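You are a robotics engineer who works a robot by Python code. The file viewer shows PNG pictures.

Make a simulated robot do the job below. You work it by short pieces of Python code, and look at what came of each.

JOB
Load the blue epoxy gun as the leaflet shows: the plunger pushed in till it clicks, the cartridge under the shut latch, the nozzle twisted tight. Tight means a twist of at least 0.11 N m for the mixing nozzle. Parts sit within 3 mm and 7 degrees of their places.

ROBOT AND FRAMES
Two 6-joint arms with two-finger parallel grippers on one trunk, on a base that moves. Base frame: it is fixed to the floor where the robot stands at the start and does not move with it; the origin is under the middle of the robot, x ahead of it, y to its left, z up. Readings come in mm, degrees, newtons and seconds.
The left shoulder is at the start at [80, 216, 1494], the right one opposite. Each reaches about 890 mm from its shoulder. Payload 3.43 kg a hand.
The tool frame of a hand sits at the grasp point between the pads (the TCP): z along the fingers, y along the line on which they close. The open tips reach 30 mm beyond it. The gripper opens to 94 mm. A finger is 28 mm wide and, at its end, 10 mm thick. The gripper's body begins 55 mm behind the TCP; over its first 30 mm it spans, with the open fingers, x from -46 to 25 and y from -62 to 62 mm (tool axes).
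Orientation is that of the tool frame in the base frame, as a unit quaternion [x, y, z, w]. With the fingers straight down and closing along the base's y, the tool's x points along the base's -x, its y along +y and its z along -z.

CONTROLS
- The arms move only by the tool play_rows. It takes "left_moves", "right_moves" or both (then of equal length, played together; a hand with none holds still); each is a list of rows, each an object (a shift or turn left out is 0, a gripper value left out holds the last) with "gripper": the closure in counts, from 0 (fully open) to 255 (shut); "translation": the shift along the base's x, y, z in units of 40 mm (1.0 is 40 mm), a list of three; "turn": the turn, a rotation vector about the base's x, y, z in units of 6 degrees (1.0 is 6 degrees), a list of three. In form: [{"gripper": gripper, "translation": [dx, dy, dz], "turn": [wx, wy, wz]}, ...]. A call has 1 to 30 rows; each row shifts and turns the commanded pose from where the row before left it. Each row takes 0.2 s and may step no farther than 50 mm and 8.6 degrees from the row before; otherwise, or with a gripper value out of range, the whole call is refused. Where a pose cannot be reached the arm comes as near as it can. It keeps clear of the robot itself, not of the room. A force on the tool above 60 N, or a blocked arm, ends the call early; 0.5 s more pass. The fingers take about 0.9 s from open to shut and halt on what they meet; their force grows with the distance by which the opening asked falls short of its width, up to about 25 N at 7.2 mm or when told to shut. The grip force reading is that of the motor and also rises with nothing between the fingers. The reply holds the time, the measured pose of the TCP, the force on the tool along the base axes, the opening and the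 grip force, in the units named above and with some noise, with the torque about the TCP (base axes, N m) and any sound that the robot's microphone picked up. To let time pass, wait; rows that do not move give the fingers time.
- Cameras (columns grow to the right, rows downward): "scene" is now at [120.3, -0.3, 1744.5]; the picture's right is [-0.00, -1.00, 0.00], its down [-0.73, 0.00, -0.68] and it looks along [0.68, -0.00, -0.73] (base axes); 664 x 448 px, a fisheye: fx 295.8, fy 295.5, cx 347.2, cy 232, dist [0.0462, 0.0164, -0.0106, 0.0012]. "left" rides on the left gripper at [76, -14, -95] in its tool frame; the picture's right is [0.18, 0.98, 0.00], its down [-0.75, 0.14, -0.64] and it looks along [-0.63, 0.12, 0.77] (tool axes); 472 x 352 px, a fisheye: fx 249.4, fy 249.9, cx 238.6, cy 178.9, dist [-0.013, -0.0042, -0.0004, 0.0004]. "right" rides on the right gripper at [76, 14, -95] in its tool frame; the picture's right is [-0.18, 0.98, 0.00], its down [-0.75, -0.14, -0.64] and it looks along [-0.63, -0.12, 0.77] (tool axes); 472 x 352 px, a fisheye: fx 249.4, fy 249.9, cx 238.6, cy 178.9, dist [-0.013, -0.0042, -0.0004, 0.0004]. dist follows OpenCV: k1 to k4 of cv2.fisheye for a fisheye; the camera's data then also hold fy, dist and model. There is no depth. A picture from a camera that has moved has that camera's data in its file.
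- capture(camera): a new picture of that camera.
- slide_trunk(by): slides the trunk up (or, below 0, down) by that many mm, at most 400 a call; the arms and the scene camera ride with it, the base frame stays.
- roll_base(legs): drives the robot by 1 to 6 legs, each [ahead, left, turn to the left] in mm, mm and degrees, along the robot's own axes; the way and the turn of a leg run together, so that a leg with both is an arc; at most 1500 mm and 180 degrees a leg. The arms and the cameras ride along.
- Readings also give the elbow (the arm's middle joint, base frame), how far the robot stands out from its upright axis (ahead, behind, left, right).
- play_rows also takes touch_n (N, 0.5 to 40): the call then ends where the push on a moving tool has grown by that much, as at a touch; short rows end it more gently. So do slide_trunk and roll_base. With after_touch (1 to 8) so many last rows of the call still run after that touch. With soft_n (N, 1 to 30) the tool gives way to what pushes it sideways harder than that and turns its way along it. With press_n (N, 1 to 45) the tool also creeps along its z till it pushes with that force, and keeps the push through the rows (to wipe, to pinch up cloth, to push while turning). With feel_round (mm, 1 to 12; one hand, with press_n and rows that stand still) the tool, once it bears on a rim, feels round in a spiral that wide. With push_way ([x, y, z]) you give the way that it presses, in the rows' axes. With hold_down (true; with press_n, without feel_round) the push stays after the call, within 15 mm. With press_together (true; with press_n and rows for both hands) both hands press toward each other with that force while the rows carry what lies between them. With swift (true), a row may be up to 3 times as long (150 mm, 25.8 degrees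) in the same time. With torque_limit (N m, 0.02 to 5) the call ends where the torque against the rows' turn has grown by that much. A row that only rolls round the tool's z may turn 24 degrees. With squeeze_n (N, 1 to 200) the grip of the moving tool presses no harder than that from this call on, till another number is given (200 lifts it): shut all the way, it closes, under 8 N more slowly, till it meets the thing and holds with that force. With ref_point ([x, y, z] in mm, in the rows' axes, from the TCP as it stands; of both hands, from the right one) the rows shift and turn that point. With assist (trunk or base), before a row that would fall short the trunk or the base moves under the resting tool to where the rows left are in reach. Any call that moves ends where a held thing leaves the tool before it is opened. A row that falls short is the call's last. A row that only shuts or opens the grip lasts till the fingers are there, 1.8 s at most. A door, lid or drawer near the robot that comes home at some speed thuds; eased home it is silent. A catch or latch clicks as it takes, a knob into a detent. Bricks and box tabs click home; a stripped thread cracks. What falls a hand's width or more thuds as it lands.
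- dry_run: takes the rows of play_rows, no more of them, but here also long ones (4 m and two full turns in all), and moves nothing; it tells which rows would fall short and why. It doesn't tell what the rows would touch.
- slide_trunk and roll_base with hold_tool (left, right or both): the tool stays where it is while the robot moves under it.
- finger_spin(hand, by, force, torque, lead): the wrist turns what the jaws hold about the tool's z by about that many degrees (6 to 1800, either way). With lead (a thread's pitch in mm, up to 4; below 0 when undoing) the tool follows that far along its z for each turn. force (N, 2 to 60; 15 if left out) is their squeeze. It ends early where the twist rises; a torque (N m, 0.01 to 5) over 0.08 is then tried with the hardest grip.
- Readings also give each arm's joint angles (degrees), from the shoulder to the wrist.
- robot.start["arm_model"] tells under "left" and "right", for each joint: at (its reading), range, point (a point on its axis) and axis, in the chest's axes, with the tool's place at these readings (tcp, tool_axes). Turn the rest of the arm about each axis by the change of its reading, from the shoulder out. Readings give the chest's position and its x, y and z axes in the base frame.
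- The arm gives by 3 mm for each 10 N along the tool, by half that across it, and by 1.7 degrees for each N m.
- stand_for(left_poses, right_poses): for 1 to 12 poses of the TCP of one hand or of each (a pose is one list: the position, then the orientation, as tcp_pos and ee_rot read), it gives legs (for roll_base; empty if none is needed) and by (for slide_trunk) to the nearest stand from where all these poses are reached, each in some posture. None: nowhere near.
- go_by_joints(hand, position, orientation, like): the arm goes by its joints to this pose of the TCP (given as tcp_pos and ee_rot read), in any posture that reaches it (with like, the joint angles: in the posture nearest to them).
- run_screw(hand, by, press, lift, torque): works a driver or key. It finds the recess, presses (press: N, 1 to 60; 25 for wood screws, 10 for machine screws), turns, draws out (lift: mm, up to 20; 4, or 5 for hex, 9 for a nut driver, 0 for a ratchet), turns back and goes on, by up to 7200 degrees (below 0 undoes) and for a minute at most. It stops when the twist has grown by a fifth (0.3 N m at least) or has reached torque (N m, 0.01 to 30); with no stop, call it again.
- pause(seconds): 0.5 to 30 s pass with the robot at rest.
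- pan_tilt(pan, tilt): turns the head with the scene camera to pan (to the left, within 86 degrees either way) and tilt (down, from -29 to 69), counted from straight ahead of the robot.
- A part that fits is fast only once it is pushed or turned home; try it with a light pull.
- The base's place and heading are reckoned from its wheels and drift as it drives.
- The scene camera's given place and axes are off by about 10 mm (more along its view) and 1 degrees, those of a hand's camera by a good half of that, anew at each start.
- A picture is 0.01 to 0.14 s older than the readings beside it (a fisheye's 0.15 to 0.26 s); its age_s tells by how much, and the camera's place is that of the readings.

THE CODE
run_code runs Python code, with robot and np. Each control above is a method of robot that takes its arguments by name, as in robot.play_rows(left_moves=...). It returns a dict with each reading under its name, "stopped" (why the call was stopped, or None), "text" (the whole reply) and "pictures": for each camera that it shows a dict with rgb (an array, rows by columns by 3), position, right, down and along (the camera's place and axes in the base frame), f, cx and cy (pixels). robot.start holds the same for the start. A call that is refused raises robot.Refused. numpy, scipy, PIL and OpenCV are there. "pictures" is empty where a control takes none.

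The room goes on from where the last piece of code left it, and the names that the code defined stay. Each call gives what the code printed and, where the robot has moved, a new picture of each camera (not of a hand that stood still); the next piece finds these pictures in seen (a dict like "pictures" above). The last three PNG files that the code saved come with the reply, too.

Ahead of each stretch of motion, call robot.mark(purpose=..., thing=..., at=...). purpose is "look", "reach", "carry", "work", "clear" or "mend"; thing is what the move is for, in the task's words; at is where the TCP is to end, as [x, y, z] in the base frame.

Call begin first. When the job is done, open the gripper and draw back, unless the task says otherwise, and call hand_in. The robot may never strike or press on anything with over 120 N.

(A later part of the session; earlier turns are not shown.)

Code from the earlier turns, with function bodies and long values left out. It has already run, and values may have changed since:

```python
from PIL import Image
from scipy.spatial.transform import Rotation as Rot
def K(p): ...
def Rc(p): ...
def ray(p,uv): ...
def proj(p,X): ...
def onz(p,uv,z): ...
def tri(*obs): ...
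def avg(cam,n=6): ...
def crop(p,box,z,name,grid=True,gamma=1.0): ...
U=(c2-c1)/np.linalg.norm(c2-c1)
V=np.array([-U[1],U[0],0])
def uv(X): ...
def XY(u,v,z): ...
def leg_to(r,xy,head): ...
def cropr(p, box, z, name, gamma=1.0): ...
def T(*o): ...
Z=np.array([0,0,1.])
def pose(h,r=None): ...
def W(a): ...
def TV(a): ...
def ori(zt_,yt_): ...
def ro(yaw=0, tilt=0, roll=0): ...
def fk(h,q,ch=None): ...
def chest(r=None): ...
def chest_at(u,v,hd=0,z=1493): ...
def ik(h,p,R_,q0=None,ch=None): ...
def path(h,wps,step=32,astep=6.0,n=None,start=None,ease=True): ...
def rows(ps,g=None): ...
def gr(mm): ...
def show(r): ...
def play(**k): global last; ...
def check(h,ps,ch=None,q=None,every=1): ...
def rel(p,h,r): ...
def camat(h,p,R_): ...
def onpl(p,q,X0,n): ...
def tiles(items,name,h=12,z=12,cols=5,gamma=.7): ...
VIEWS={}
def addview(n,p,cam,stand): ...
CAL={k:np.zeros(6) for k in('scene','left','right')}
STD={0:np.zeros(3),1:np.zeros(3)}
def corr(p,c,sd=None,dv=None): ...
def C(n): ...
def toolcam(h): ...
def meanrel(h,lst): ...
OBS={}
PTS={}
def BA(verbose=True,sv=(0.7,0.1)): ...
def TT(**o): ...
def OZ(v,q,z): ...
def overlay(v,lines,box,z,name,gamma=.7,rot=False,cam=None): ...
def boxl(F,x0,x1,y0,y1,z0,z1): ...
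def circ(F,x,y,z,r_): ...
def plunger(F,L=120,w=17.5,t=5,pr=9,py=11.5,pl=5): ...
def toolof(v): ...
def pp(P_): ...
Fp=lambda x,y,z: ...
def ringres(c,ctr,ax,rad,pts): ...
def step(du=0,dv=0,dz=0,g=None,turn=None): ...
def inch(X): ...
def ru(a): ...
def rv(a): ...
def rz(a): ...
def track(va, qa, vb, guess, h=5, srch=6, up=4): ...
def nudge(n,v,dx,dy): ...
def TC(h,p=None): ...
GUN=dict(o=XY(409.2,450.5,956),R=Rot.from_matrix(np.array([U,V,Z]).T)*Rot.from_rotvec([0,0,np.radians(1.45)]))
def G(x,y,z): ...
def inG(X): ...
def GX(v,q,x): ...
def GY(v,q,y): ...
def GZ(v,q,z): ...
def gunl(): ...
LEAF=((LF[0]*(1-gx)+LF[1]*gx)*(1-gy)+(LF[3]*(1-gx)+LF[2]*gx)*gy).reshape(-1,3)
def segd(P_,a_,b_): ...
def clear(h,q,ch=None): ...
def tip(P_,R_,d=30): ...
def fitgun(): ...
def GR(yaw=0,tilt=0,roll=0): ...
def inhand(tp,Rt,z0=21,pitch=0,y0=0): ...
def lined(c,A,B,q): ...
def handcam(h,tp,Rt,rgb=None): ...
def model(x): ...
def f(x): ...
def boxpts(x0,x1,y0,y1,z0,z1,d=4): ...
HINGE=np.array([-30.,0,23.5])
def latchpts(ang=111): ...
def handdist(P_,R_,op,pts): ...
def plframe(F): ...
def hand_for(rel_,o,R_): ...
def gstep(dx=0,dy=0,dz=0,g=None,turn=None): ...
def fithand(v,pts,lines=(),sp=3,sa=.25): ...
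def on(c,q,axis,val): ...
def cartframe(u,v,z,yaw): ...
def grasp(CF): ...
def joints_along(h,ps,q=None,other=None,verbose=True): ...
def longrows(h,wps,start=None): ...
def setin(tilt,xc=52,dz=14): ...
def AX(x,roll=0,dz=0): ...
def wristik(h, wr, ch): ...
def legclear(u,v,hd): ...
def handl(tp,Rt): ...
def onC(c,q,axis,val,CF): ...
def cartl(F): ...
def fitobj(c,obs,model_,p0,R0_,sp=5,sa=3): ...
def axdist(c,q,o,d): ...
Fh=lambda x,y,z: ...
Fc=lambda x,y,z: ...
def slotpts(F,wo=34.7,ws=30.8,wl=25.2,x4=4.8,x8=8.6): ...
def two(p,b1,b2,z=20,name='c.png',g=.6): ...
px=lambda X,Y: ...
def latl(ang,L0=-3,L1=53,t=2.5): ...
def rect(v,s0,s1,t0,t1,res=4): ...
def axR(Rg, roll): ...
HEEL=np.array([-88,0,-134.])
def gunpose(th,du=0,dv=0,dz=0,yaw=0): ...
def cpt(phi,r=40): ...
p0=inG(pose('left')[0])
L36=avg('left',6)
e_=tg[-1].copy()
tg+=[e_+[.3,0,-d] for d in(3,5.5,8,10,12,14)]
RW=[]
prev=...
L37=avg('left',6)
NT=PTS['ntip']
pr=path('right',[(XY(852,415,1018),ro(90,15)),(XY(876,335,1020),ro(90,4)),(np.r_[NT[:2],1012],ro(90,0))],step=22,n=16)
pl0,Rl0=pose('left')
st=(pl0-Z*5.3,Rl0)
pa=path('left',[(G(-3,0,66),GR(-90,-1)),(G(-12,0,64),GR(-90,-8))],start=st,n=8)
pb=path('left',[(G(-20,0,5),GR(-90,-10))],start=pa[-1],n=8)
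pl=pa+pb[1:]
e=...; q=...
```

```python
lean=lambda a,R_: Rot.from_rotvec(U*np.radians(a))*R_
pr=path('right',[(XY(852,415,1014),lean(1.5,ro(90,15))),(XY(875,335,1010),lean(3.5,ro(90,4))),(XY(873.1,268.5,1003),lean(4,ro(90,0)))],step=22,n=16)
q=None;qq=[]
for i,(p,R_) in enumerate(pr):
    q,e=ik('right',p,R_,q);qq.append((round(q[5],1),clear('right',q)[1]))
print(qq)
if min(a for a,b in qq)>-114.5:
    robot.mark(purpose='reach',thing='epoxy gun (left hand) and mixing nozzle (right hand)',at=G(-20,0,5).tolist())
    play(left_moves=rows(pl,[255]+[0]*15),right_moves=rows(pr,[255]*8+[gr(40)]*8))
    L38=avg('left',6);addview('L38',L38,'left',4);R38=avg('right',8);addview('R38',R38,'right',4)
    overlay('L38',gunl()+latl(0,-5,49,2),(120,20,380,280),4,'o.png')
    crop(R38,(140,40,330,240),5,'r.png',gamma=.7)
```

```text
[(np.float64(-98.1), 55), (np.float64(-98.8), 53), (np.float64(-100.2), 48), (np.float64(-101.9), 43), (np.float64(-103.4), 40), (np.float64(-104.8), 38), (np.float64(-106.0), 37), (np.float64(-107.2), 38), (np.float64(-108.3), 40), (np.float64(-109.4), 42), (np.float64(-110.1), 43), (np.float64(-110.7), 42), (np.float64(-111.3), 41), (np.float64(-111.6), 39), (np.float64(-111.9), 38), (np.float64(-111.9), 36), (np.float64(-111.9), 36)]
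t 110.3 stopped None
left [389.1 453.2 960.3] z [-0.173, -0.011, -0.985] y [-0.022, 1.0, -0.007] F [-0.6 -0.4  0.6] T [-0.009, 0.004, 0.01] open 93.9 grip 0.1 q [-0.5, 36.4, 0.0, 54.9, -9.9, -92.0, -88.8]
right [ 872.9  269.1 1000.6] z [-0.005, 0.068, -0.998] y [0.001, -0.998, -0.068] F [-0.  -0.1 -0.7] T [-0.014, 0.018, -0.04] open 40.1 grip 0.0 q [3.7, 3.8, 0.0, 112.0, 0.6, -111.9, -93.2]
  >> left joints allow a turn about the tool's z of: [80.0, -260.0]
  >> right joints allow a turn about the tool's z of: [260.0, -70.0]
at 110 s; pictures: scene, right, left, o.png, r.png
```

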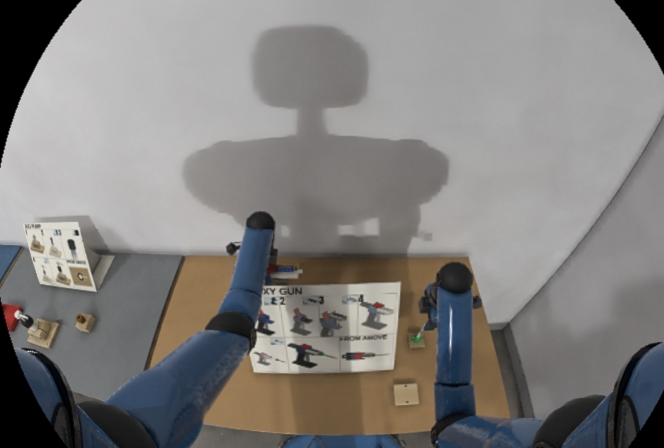

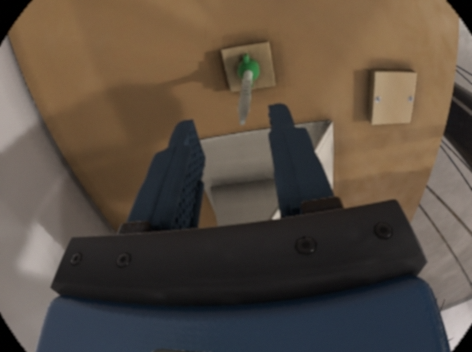

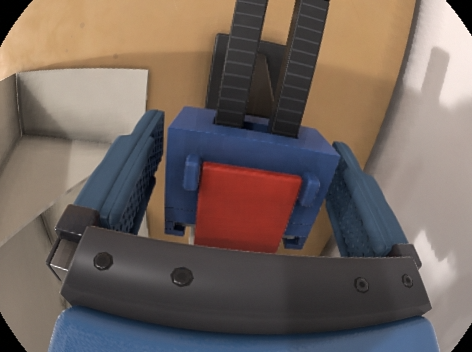

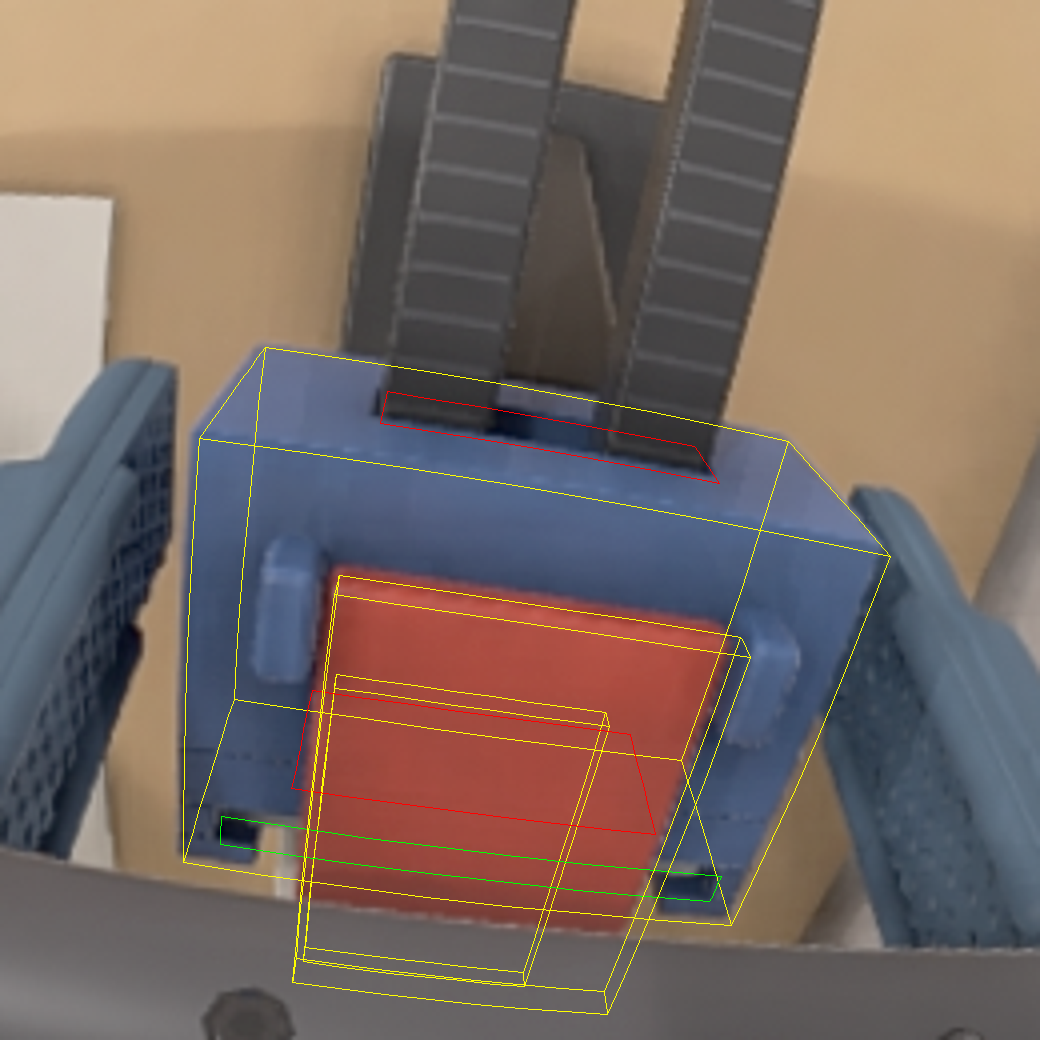

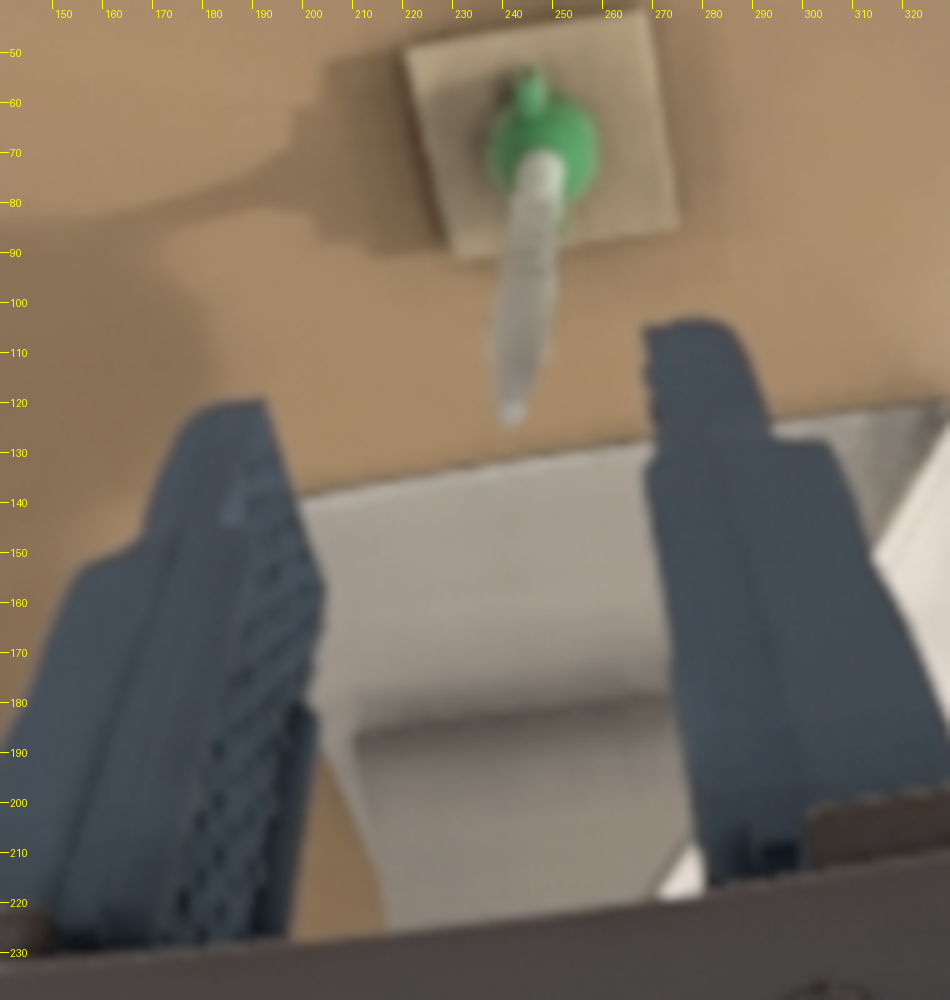

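```python
crop(R38,(212,35,284,131),11,'r.png',gamma=.7)
c=C('R38')
for n_ in('ntip','nb_fr','nb_nr','nb_nl','scr1','scr2','pt_fr','pt_nr','pt_fl','pt_nl'): print(n_,proj(c,PTS[n_]),uv(PTS[n_]))
its=[]
for v in('R3','R4','R7','R8','R9','R10','R11'):
    if v in VIEWS:
        cc=C(v);q=proj(cc,XY(873,267,880));print(v,uv(cc['position']),q)
pts=[((-45.3,-34.7,18),(120+193/4-.5,20+433/4-.5)),((-45.3,34.7,18),(120+876/4-.5,20+546/4-.5)),((-45.3,-34.7,-18),(120+265/4-.5,20+345/4-.5)),((8.6,-34.7,18),(120+181/4-.5,20+858/4-.5)),((8.6,34.7,18),(120+724/4-.5,20+917/4-.5))]
tiles([(L38,q) for X,q in pts]+[(R38,proj(c,PTS[n_]),n_) for n_ in('scr1','scr2','pt_fr','pt_nr','pt_fl')],'t.png',h=9,z=16)
tp,Rt=fithand('L38',pts,sp=5,sa=.6)
```

```text
ntip [243.  123.9] [873.1 267.4 960.5]
nb_fr [222.2  49.2] [898.4 291.5 835.4]
nb_nr [266.2  43.4] [896.4 246.4 832.4]
nb_nl [275.4  86.3] [848.1 243.9 835. ]
scr1 [411.4  99.5] [822.4  74.7 836.1]
scr2 [378.5  99.8] [822.5 122.5 835.4]
pt_fr [375.3  72.4] [856.6 128.2 834.5]
pt_nr [417.4  73.3] [856.6  69.  834.8]
pt_fl [371.3 125.3] [787.2 128.6 834. ]
pt_nl [410.2 123. ] [787.4  69.3 834. ]
R3 [ 940.3   71.8 1011.8] [10.9 91.8]
R4 [946.3  84.5 977.1] [ 24.3 173.6]
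R7 [ 936.1   72.2 1134.4] [154.   40.3]
R8 [1049.9  181.9 1031.2] [148.6 203.7]
R9 [1053.3  179.9 1059.1] [143.  193.3]
R10 [1052.3  196.3  950. ] [151.7 306.1]
R11 [1051.2  196.3  946.8] [150.3 309. ]
offset [0.22, 0.91, 1.11, -0.21, 0.07, -0.36] res [ 0.4 -0.   0.2  0.  -0.8  0.1  0.3 -0.4 -0.2  0.4] tcp [-21.3   2.2   5.7]
at 110 s; pictures: r.png, t.png
```

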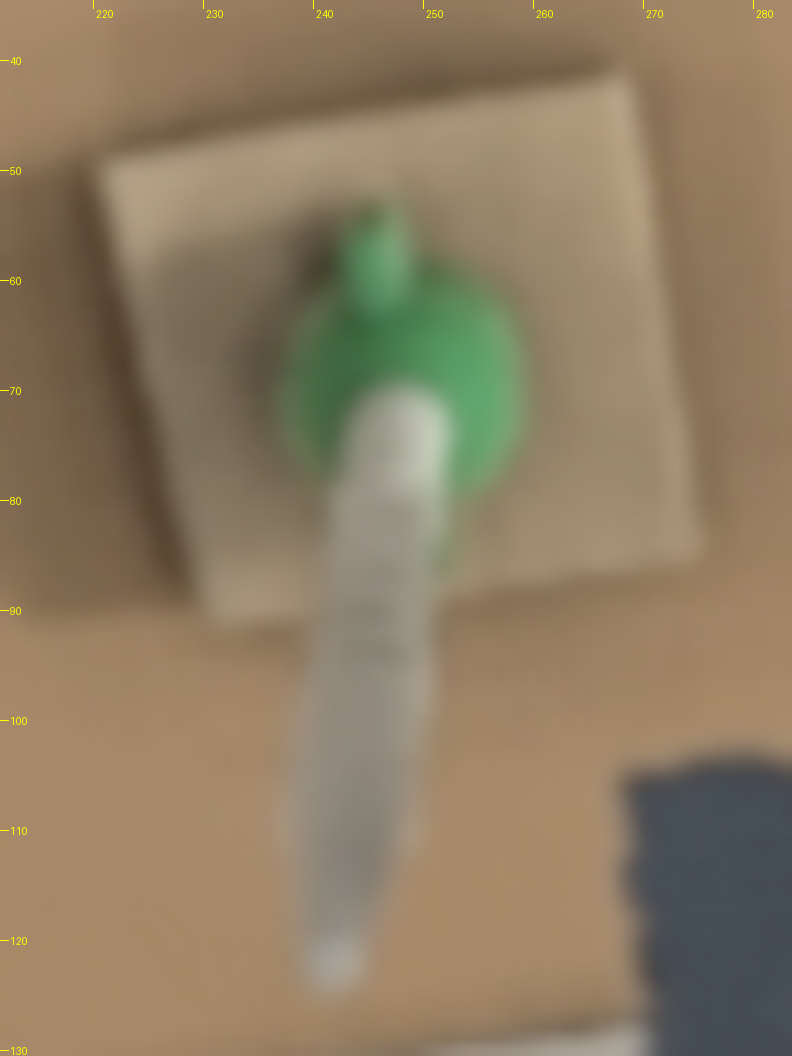

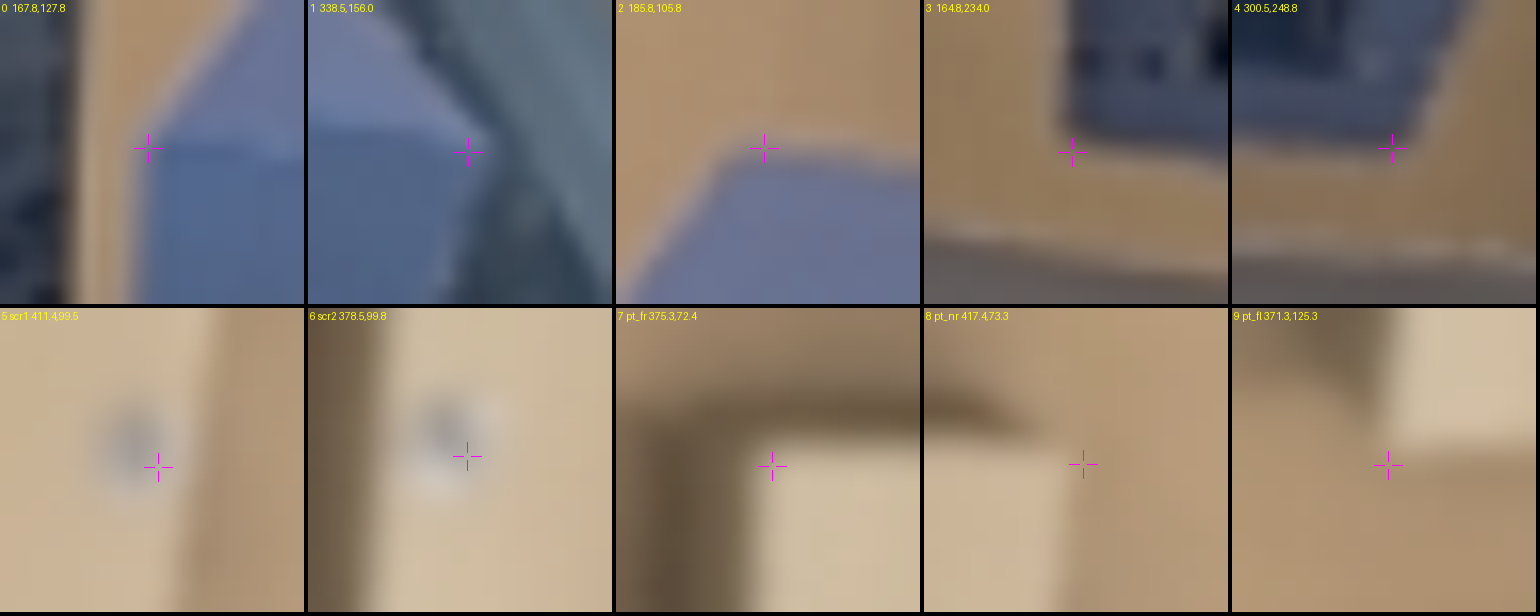

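```python
for n_,d in {'scr1':(-1.5,-1.3),'scr2':(-1.4,-1.5),'pt_fr':(-1.4,-1.6),'pt_nr':(-.2,-1.4),'pt_fl':(-.1,-.9)}.items(): nudge(n_,'R38',*d)
OBS['ntip']['R38']=(241.8,122.2);OBS['nb_fr']['R38']=(220.3,48.8);OBS['nb_nr']['R38']=(268.8,41.2);OBS['nb_nl']['R38']=(275.8,85.2)
OBS['nb_nr'].pop('R7',None)
sg=BA(verbose=False);print(STD,CAL,VIEWS['R38']['dv'])
for n_ in('ntip','nb_fr','nb_nr','nb_nl'): print(n_,uv(PTS[n_]),sg[n_],{v:np.round(proj(C(v),PTS[n_])-q,1).tolist() for v,q in OBS[n_].items()})
c=C('R38')
for nm,q,zz in[('fr',(220.3,48.8),835.5),('nr',(268.8,41.2),835.5),('nl',(275.8,85.2),835.5),('fl',(230.3,91.3),835.5),('hubtop',(248.2,70.5),851),('tubebase',(247.6,74.2),858),('tip',(241.8,122.2),960.5),('wingend',(246,53),838),('wing2',(251,87),849)]: print(nm,uv(onz(c,q,zz)))
ims=[]
for v in('R3','R7','R8','R9'):
    q=proj(C(v),XY(873,267,880));box=(int(q[0]-45),int(q[1]-45),int(q[0]+45),int(q[1]+45));ims.append(np.array(overlay(v,[],box,8,None)))
Image.fromarray(np.vstack([np.hstack(ims[:2]),np.hstack(ims[2:])])).save('c.png')
gsave=(GUN['o'].copy(),GUN['R']);fitgun()
```

```text
{0: array([-4.3,  9.8,  0.6]), 1: array([-0.1,  1.2, -0.2]), 2: array([-0.1, -0.9, -0.1]), 3: array([-1.1,  0.1,  0.1]), 4: array([0., 0., 0.])} {'scene': array([-2.1,  5.9, -3.9, -0.4,  1.4, -0. ]), 'left': array([-5.7, -1.8,  5.9,  0.1,  0.1, -0.2]), 'right': array([ 4. ,  4.3,  4.6, -0.5, -0.6,  0.2])} [-0.2  0.2  0.2  0.   0.  -0. ]
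ntip [874.  267.7 960.9] [0.7 0.9 1.1] {'R7': [0.3, -0.0], 'P7': [0.1, 0.2], 'P0': [-0.5, -1.0], 'P9': [0.9, -0.4], 'P30': [-0.1, 0.3], 'R38': [-0.1, 0.0]}
nb_fr [898.8 293.  835. ] [0.8 0.9 1.1] {'R3': [-0.3, -0.3], 'R4': [0.5, -0.5], 'R7': [-0.1, 0.2], 'R8': [-0.1, 2.0], 'R9': [-0.5, -0.0], 'R38': [0.1, -0.2]}
nb_nr [898.3 243.2 836.2] [0.8 0.9 1.1] {'R3': [-0.9, -0.9], 'R4': [0.4, 0.5], 'R38': [-0.0, 0.2]}
nb_nl [849.5 243.2 836.6] [0.8 0.9 1.1] {'R3': [0.1, 1.0], 'R4': [-0.1, -0.4], 'R7': [1.2, 0.0], 'P30': [0.7, -0.4], 'R38': [-0.2, -0.2]}
fr [898.8 293.1 835.5]
nr [898.5 243.1 835.5]
nl [848.9 242.9 835.5]
fl [849.2 293.  835.5]
hubtop [874.2 268.  851. ]
tubebase [872.5 268.6 858. ]
tip [873.8 267.7 960.5]
wingend [889.9 267.9 838. ]
wing2 [855.4 268.5 849. ]
Traceback (most recent call last):
  File "code115", line 11, in <module>
    Image.fromarray(np.vstack([np.hstack(ims[:2]),np.hstack(ims[2:])])).save('c.png')
                               ~~~~~~~~~^^^^^^^^^
ValueError: all the input array dimensions except for the concatenation axis must match exactly, but along dimension 0, the array at index 0 has size 720 and the array at index 1 has size 712
at 110 s; pictures: none, as the robot has not moved
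```

```python
gsave=(GUN['o'].copy(),GUN['R'])
tp,Rt=toolof('R38');print(uv(tp),TV(Rt.apply([0,0,1])),uv(pose('right')[0]))
NB=XY(873.9,267.9,835.5)
pr=path('right',[(NB+Z*81.5,ro(90,0))],start=(tp,Rt),n=8)
print([uv(p+R_.apply([0,0,30])) for p,R_ in pr][::2])
lm=[gstep(0,-1,0,g=gr(80)),gstep(0,-1,0,g=gr(74))]+[gstep(g=255)]+[gstep()]*5
robot.mark(purpose='reach',thing='mixing nozzle',at=(NB+Z*81.5).tolist())
play(left_moves=lm,right_moves=rows(pr,[gr(40)]*3+[gr(24)]*5))
L39=avg('left',6);addview('L39',L39,'left',4);R39=avg('right',10);addview('R39',R39,'right',4)
def nozl(F): return [circ(F,x,0,0,r) for x,r in[(0,10.5),(15,10.5),(22,4.6),(104,4.6),(125.4,2)]]+[[F(0,0,0),F(125.4,0,0)]]
FN=lambda x,y,z: NB+Z*x+V*y-U*z
overlay('R39',nozl(FN),(170,60,300,240),6,'o.png')
crop(R39,(170,60,300,240),6,'r.png',gamma=.7)
```

```text
[ 873.6  269.3 1001.2] [-0.   0.1 -1. ] [ 872.9  269.1 1000.6]
[array([873.5, 271.4, 971.3]), array([873.5, 270.7, 955.2]), array([873.7, 269.6, 928.5]), array([873.8, 268.5, 901.7]), array([873.9, 267.9, 887. ])]
t 112.3 stopped None
left [388.9 449.1 959.6] z [-0.173, -0.011, -0.985] y [-0.022, 1.0, -0.007] F [ 0.1 -0.6  0.8] T [-0.157, 0.021, 0.01] open 74.6 grip 25.1 q [-0.6, 35.7, 0.0, 56.3, -9.9, -92.6, -88.9]
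right [871.8 269.5 917.1] z [0.003, -0.001, -1.0] y [0.002, -1.0, 0.001] F [-0.2 -0.  -0.5] T [0.0, -0.045, 0.03] open 24.2 grip 0.1 q [3.3, 3.2, 0.0, 97.2, -0.2, -100.3, -93.1]
  >> left joints allow a turn about the tool's z of: [80.0, -260.0]
  >> right joints allow a turn about the tool's z of: [260.0, -70.0]
at 112 s; pictures: scene, right, left, o.png, r.png
```

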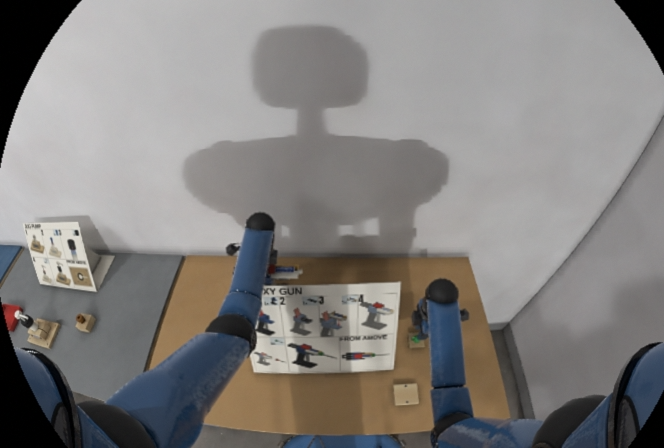

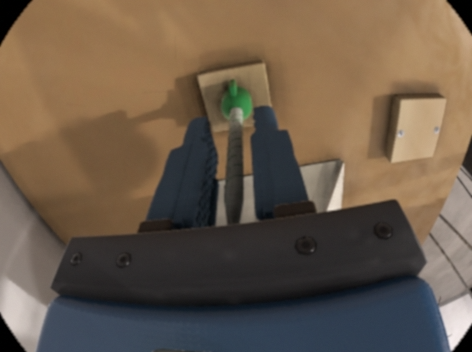

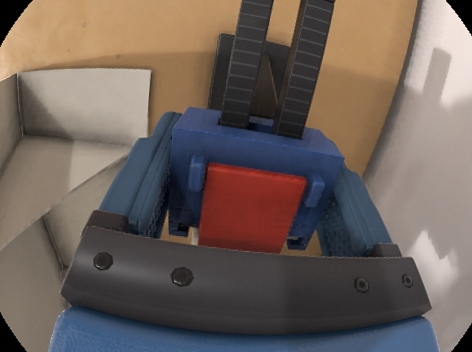

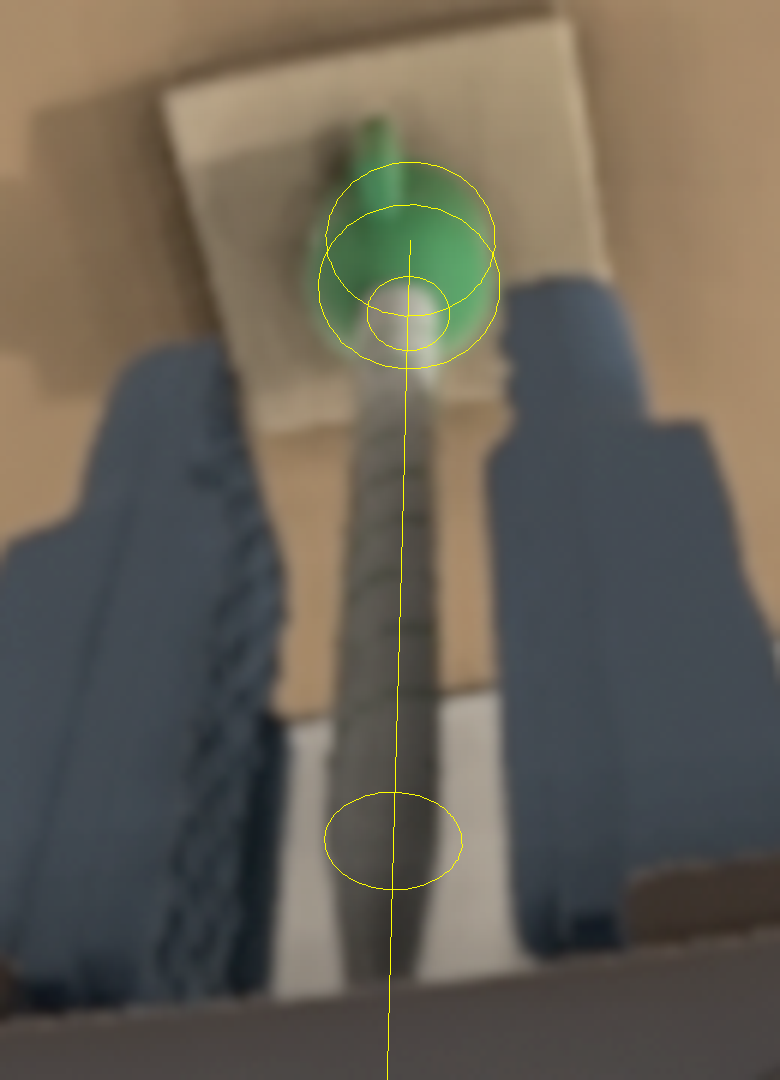

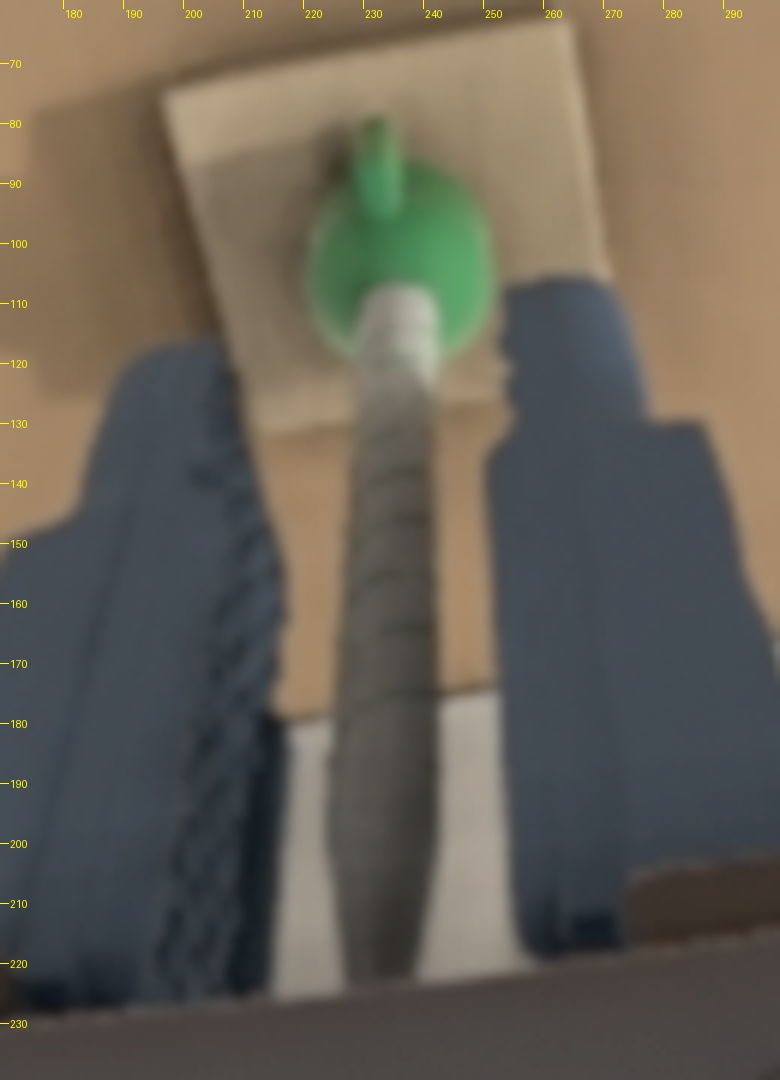

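```python
tc=TC('right',R39)
def edges(p,row,x0,x1):
    a=p['rgb'][row,x0:x1].astype(float).sum(1);g=np.diff(a);return a.astype(int).tolist()
for row in(150,185,195): print(row,edges(R39,row,219,249))
tp,Rt=toolof('R39');print(uv(tp))
c=C('R39')
for nm,q,zz in[('fr',(196.5,74.5),835.5),('nr',(264.5,62.2),835.5),('fl',(212,131.7),835.5),('hub',(236.1,104.3),848),('tubebase',(236.1,112),858),('wingend',(232,78.7),836)]:
    X=onz(c,q,zz);print(nm,uv(X),Rt.inv().apply(X-tp))
for zz in(0,15,22,60,80,104): print(zz,proj(tc,np.array([0,0,81.5-zz])))
for sgn in(-1,1):
    for z_ in(30,10,-10): print(sgn,z_,proj(tc,np.array([14,sgn*12.1,z_])),proj(tc,np.array([-14,sgn*12.1,z_])))
```

```text
150 [316, 317, 315, 313, 318, 318, 311, 281, 228, 175, 155, 162, 172, 176, 170, 160, 150, 142, 137, 133, 131, 128, 140, 187, 254, 306, 323, 320, 320, 320]
185 [284, 346, 367, 363, 333, 270, 199, 164, 164, 171, 169, 163, 155, 149, 150, 147, 139, 130, 123, 116, 110, 104, 103, 138, 234, 327, 369, 378, 380, 384]
195 [322, 343, 344, 334, 292, 214, 163, 159, 165, 164, 157, 151, 147, 144, 137, 125, 118, 109, 101, 95, 91, 89, 91, 135, 234, 327, 369, 377, 378, 381]
[873.9 269.3 915.5]
fr [899.7 293.  835.5] [ 25.5 -23.6  80.1]
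nr [899.2 244.1 835.5] [25.  25.4 80. ]
fl [850.8 293.7 835.5] [-23.4 -24.3  79.9]
hub [875.6 268.7 848. ] [ 1.4  0.7 67.5]
tubebase [874.2 268.8 858. ] [ 0.1  0.5 57.5]
wingend [891.1 268.8 836. ] [16.9  0.6 79.5]
0 [235.9  98.9]
15 [235.6 106.8]
22 [235.4 111. ]
60 [234.2 140.4]
80 [233.3 162.3]
104 [232.  197.8]
-1 30 [207.8 114.9] [219.7 155.6]
-1 10 [203.3 132.9] [217.3 176.7]
-1 -10 [197.5 156.8] [214.5 203.1]
1 30 [251.3 107. ] [259.1 149.3]
1 10 [252.9 124.2] [261.3 170.1]
1 -10 [254.9 147.4] [263.9 196.4]
at 112 s; pictures: none, as the robot has not moved
```

```python
play(right_moves=[step(1.0,-.5,-3.5,g=gr(20)),step(g=gr(16)),{'gripper':255}])
R40=avg('right',10);addview('R40',R40,'right',4)
crop(R40,(170,60,300,240),6,'r.png',gamma=.7)
```

```text
t 113.4 stopped None
left [388.9 449.3 959.5] z [-0.174, -0.012, -0.985] y [-0.022, 1.0, -0.008] F [-0.4  1.1  0.7] T [-0.09, 0.022, 0.02] open 74.6 grip 25.1 q [-0.6, 35.8, 0.0, 56.0, -9.9, -92.5, -88.9]
right [874.5 269.6 913.6] z [0.003, -0.001, -1.0] y [0.002, -1.0, 0.001] F [-1.2  0.   1.2] T [0.018, 0.014, 0.04] open 7.4 grip 25.1 q [3.5, 3.3, 0.0, 96.5, -0.2, -99.8, -93.3]
  >> right joints allow a turn about the tool's z of: [260.0, -70.0]
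at 113 s; pictures: scene, right, r.png
```

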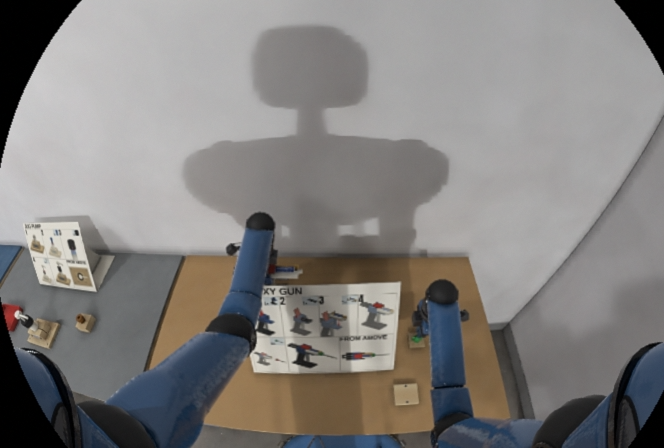

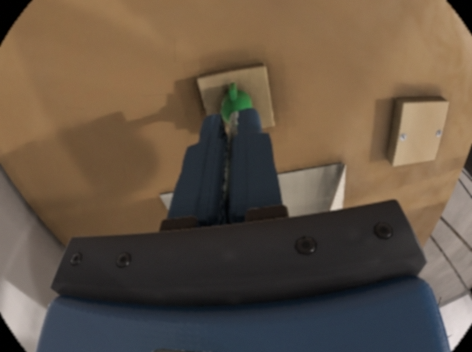

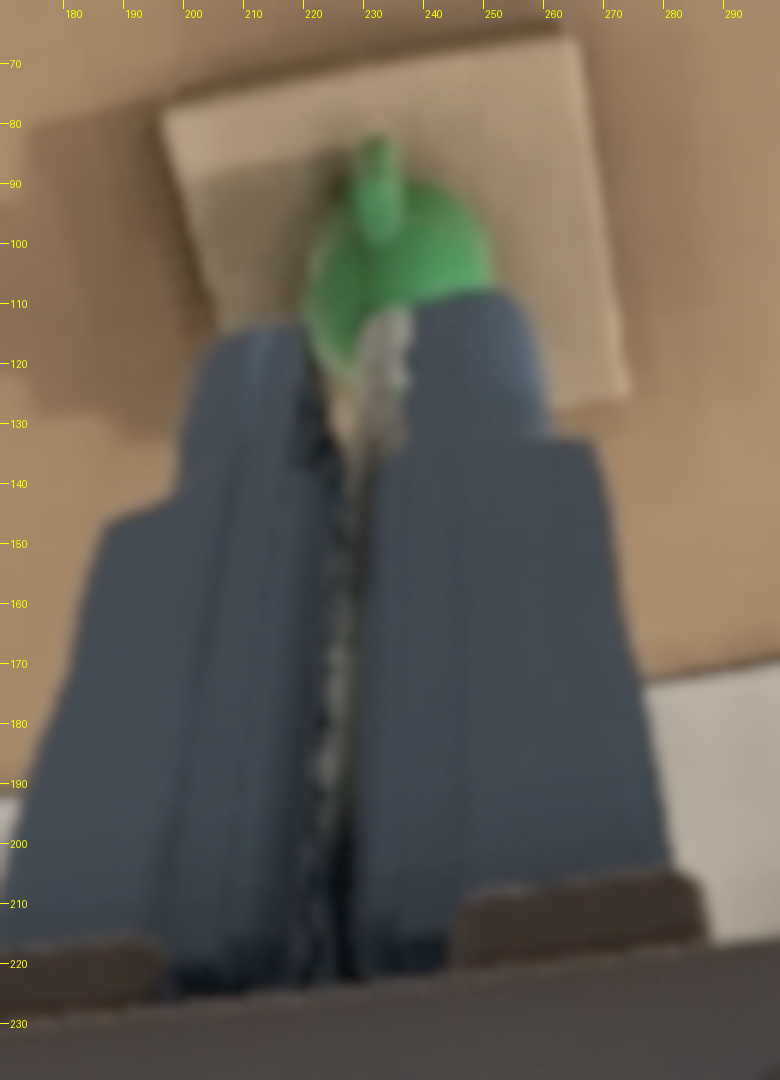

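```python
FOOT=boxl(G,-88,38,-31,31,-134,-124)
ims=[]
for v in('L35','L36','L38','L14','L16','R24'):
    q=proj(C(v),G(-88 if v[0]=='L' else 38,0,-130));x0,y0=int(q[0]-45),int(q[1]-45);ims.append(np.array(overlay(v,FOOT,(x0,y0,x0+90,y0+90),7,None,gamma=.55)))
Image.fromarray(np.vstack([np.hstack(ims[:3]),np.hstack(ims[3:])])).save('c.png')
print(uv(G(*HEEL)))
```

```text
[322.  449.1 821.2]
at 113 s; pictures: c.png
```

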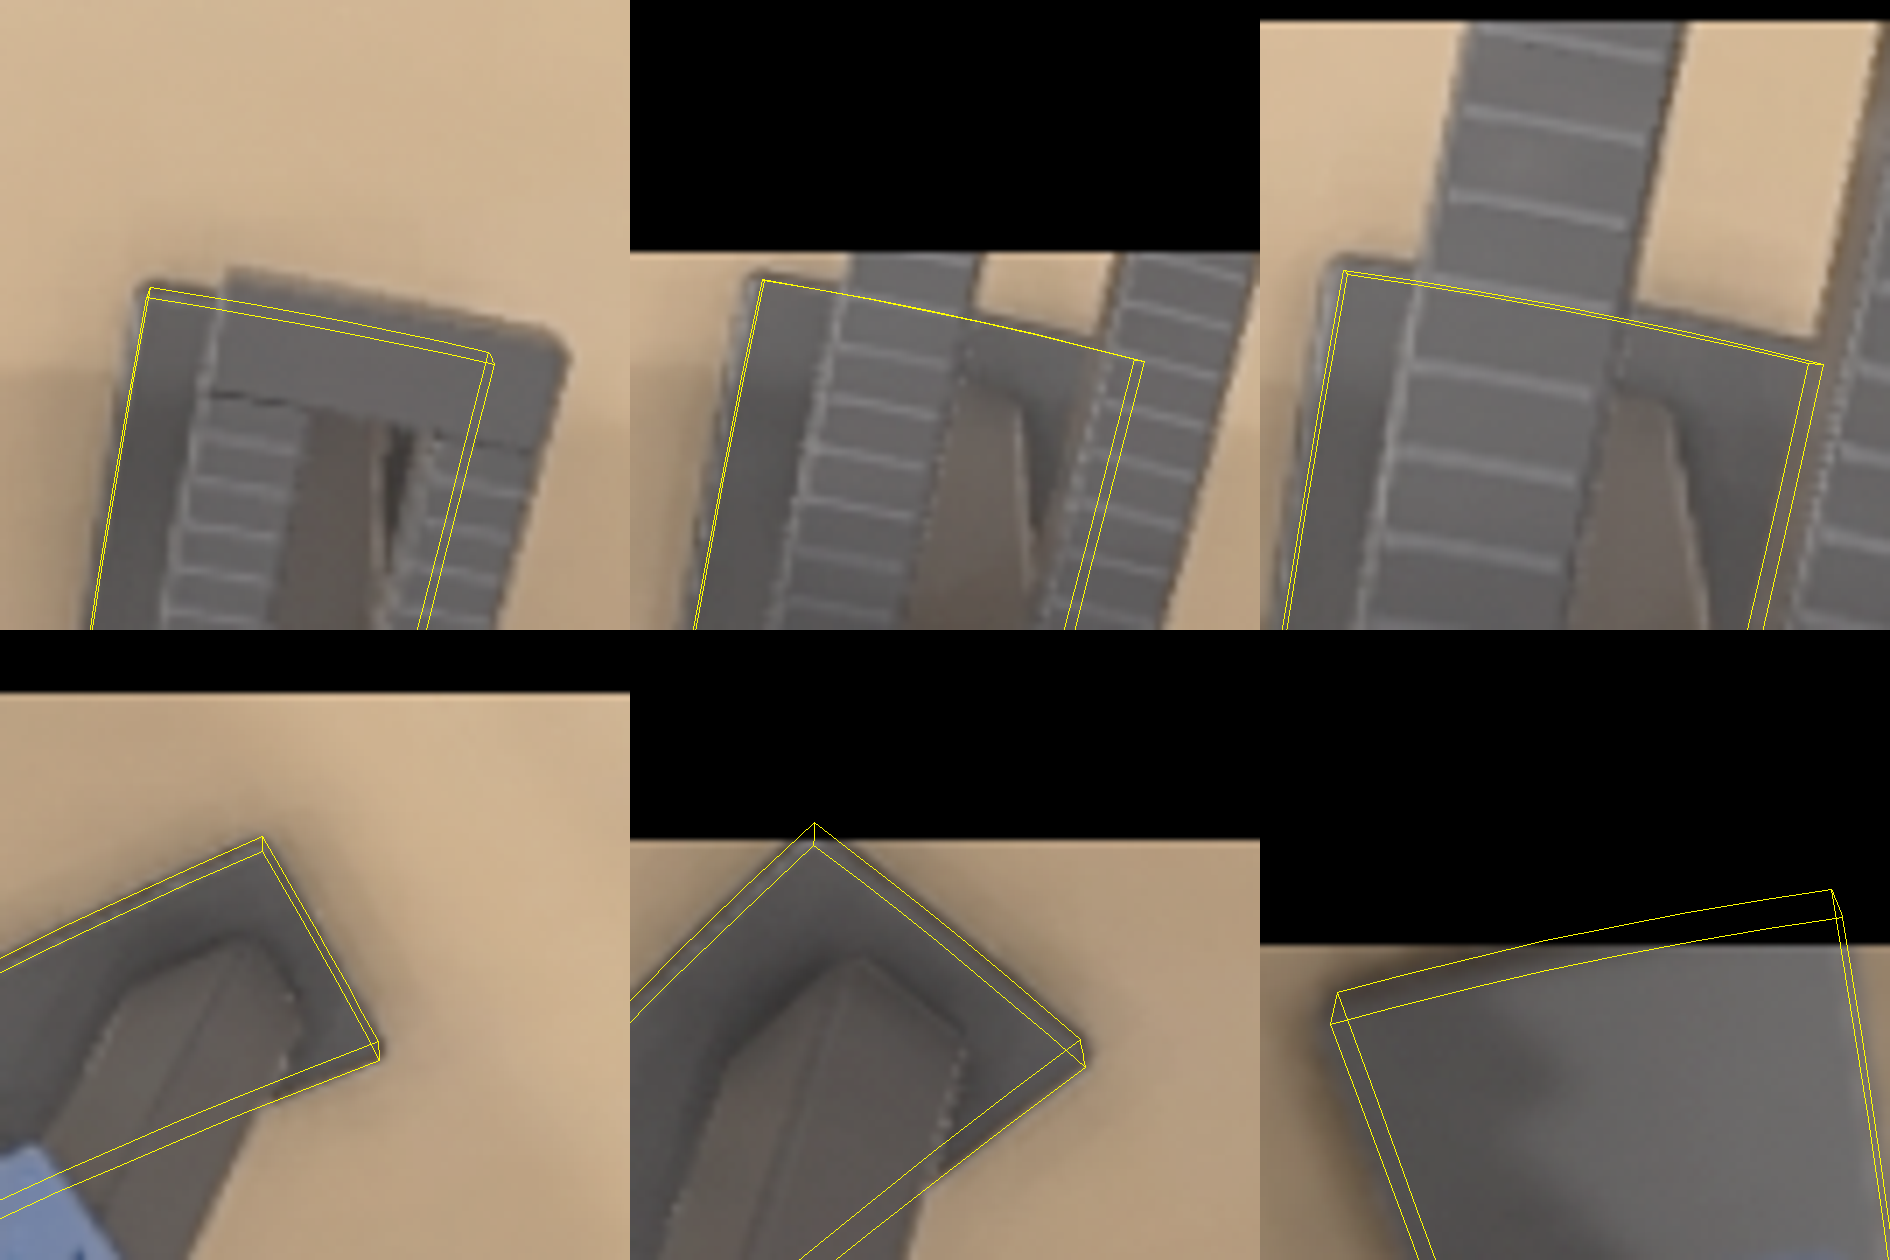

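```python
HEEL=np.array([-90,0,-134.])
L40=avg('left',10);addview('L40',L40,'left',4)
GP5=[(-45.3,-34.7,18),(-45.3,34.7,18),(-45.3,-34.7,-18),(-45.3,34.7,-18),(8.6,-34.7,18),(8.6,34.7,18)]
q0=[(172,128.5),(344,157.5),(189,106),(320,130),(168,234.5),(305,249.5)]
tiles([(L40,q) for q in q0],'t.png',h=9,z=16,cols=6,gamma=.6)
TH=32
og,Rg=gunpose(TH)
GT=lambda x,y,z: og+Rg.apply([x,y,z])
Rin=axR(Rg,180);Ppre=GT(103.8+28+78,0,0)
print(uv(og),uv(Ppre),TV(Rin.apply([1,0,0])),TV(Rin.apply([0,1,0])))
p0,R0_=pose('right')
WR=[(p0+Z*32,R0_),(XY(880,335,1000),lean(3,ro(90,3))),(XY(850,425,1065),lean(2,GR(90,22))),(XY(745,458,1110),GR(90,43)),(GT(285,0,0)+Z*2,GR(90,55)),(Ppre,Rin)]
pr=path('right',WR,step=26,n=27)
NZ=np.array([[0,0,78],[17,0,78],[-17,0,78],[0,11,78],[0,-11,78],[0,0,50]])
q=None
for i,(p,R_) in enumerate(pr):
    q,e=ik('right',p,R_,q);hub=p+R_.apply(NZ)
    print(i,uv(p),q.round(),round(e,1),clear('right',q),round(np.linalg.norm(LEAF[:,None]-hub[None],axis=2).min()))
```

```text
[325.3 449.2 982.6] [ 503.2  453.4 1093.8] [ 0.5  0.  -0.8] [ 0. -1. -0.]
0 [874.5 269.6 913.6] [   3.    3.    0.   96.   -0. -100.  -93.] 0.0 (110, 34) 98
1 [874.5 269.6 924.1] [   3.    3.    0.   98.   -0. -101.  -93.] 0.0 (114, 35) 94
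2 [874.5 269.6 942.9] [   3.    4.    0.  101.   -0. -105.  -93.] 0.0 (122, 35) 88
3 [875.3 276.4 961. ] [   4.    5.    0.  103.    1. -107.  -94.] 0.0 (133, 37) 87
4 [877.4 296.1 976.3] [   5.    8.    0.  102.    2. -108.  -94.] 0.0 (140, 41) 95
5 [879.5 320.3 990.3] [   5.   12.    0.   99.    3. -109.  -94.] 0.0 (146, 44) 107
6 [ 879.8  341.  1004.6] [   6.   15.    0.   97.    5. -110.  -94.] 0.0 (153, 47) 114
7 [ 877.   361.9 1019.1] [   7.   20.    0.   93.    9. -111.  -94.] 0.0 (160, 49) 118
8 [ 871.3  383.5 1033.5] [   8.   24.    0.   89.   13. -112.  -93.] 0.0 (165, 49) 123
9 [ 863.6  403.5 1047.1] [   8.   28.    0.   85.   18. -112.  -92.] 0.0 (168, 52) 126
10 [ 854.5  419.5 1059.6] [   8.   31.    0.   81.   22. -111.  -91.] 0.0 (171, 61) 127
11 [ 843.8  430.2 1070.7] [   8.   33.    0.   78.   26. -111.  -90.] 0.0 (173, 61) 125
12 [ 826.5  439.7 1081.5] [   8.   35.    0.   75.   30. -111.  -88.] 0.0 (172, 55) 122
13 [ 804.2  448.  1091.5] [   7.   37.    0.   73.   35. -110.  -86.] 0.0 (168, 57) 125
14 [ 779.5  454.2 1100.4] [   5.   38.    0.   71.   39. -108.  -84.] 0.0 (163, 63) 125
15 [ 754.9  457.6 1107.6] [   4.   39.    0.   69.   43. -106.  -82.] 0.0 (157, 68) 125
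16 [ 732.   458.  1112.9] [   2.   39.    0.   69.   46. -105.  -80.] 0.0 (151, 69) 124
17 [ 708.5  457.8 1117.9] [   0.   39.    0.   69.   47. -103.  -78.] 0.0 (144, 70) 123
18 [ 684.2  457.4 1122.7] [  -2.   39.    0.   69.   48. -102.  -77.] 0.0 (138, 70) 123
19 [ 659.5  457.  1126.9] [  -4.   39.    0.   69.   50. -100.  -75.] 0.0 (134, 71) 122
20 [ 634.9  456.5 1130.5] [ -6.  39.   0.  68.  51. -97. -74.] 0.0 (130, 72) 122
21 [ 610.7  455.9 1133.3] [ -8.  39.   0.  67.  52. -95. -73.] 0.0 (129, 73) 123
22 [ 587.4  455.4 1135. ] [-10.  40.   0.  66.  53. -93. -72.] 0.0 (128, 74) 123
23 [ 565.3  454.9 1135.6] [-12.  40.   0.  64.  54. -90. -72.] 0.0 (127, 75) 123
24 [ 544.4  454.5 1128.8] [-14.  41.   0.  62.  54. -87. -73.] 0.0 (124, 74) 124
25 [ 524.4  454.  1113.8] [-15.  41.   0.  57.  55. -83. -75.] 0.0 (117, 72) 125
26 [ 509.8  453.6 1100.2] [-16.  42.   0.  53.  56. -80. -77.] 0.0 (110, 71) 127
27 [ 503.2  453.4 1093.8] [-17.  43.   0.  51.  56. -78. -78.] 0.0 (107, 70) 129
at 113 s; pictures: t.png
```

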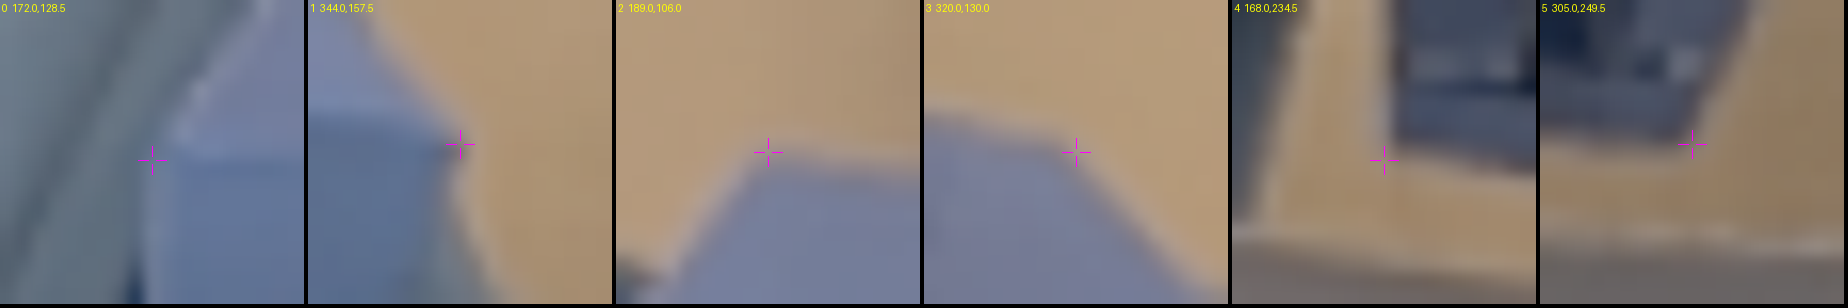

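```python
q0=[(171.6,127.8),(344.6,157.3),(188.6,105.6),(320,129.7),(168,234),(305,249.8)]
tpL,RtL=fithand('L40',list(zip(GP5,q0)),sp=5,sa=.6)
GH=(RtL.inv().apply(GUN['o']-tpL),RtL.inv()*GUN['R'])   # gun in the left tool frame
print(GH[0],GH[1].as_rotvec(degrees=True))
robot.mark(purpose='carry',thing='mixing nozzle',at=Ppre.tolist())
play(right_moves=[step(dz=6),step(dz=14),step(0,2,16),step(0,4,10)])
R41=avg('right',10);addview('R41',R41,'right',4)
crop(R41,(190,55,290,145),9,'r.png',gamma=.7)
```

```text
offset [0.93, 1.59, -0.69, -0.65, -0.25, -0.4] res [ 0.5 -0.1 -0.   0.1  0.3 -0.3 -0.7 -1.   0.3  0.5 -0.5  0.9] tcp [-20.6   0.3   4.2]
[-21.    0.    0.7] [  1.1 170.3  -1.8]
t 114.6 stopped None
left [388.9 449.4 959.5] z [-0.171, -0.014, -0.985] y [-0.019, 1.0, -0.011] F [-0.2  1.   1.8] T [-0.107, -0.014, 0.02] open 74.6 grip 25.0 q [-0.6, 35.9, 0.0, 56.0, -9.9, -92.6, -88.9]
right [873.6 274.6 961.6] z [0.003, -0.001, -1.0] y [0.002, -1.0, 0.001] F [-0.5  0.4 -0.2] T [-0.036, -0.005, -0.01] open 7.4 grip 24.9 q [3.3, 5.0, 0.0, 103.3, -0.2, -108.2, -93.2]
  >> right joints allow a turn about the tool's z of: [260.0, -70.0]
at 115 s; pictures: scene, right, r.png
```

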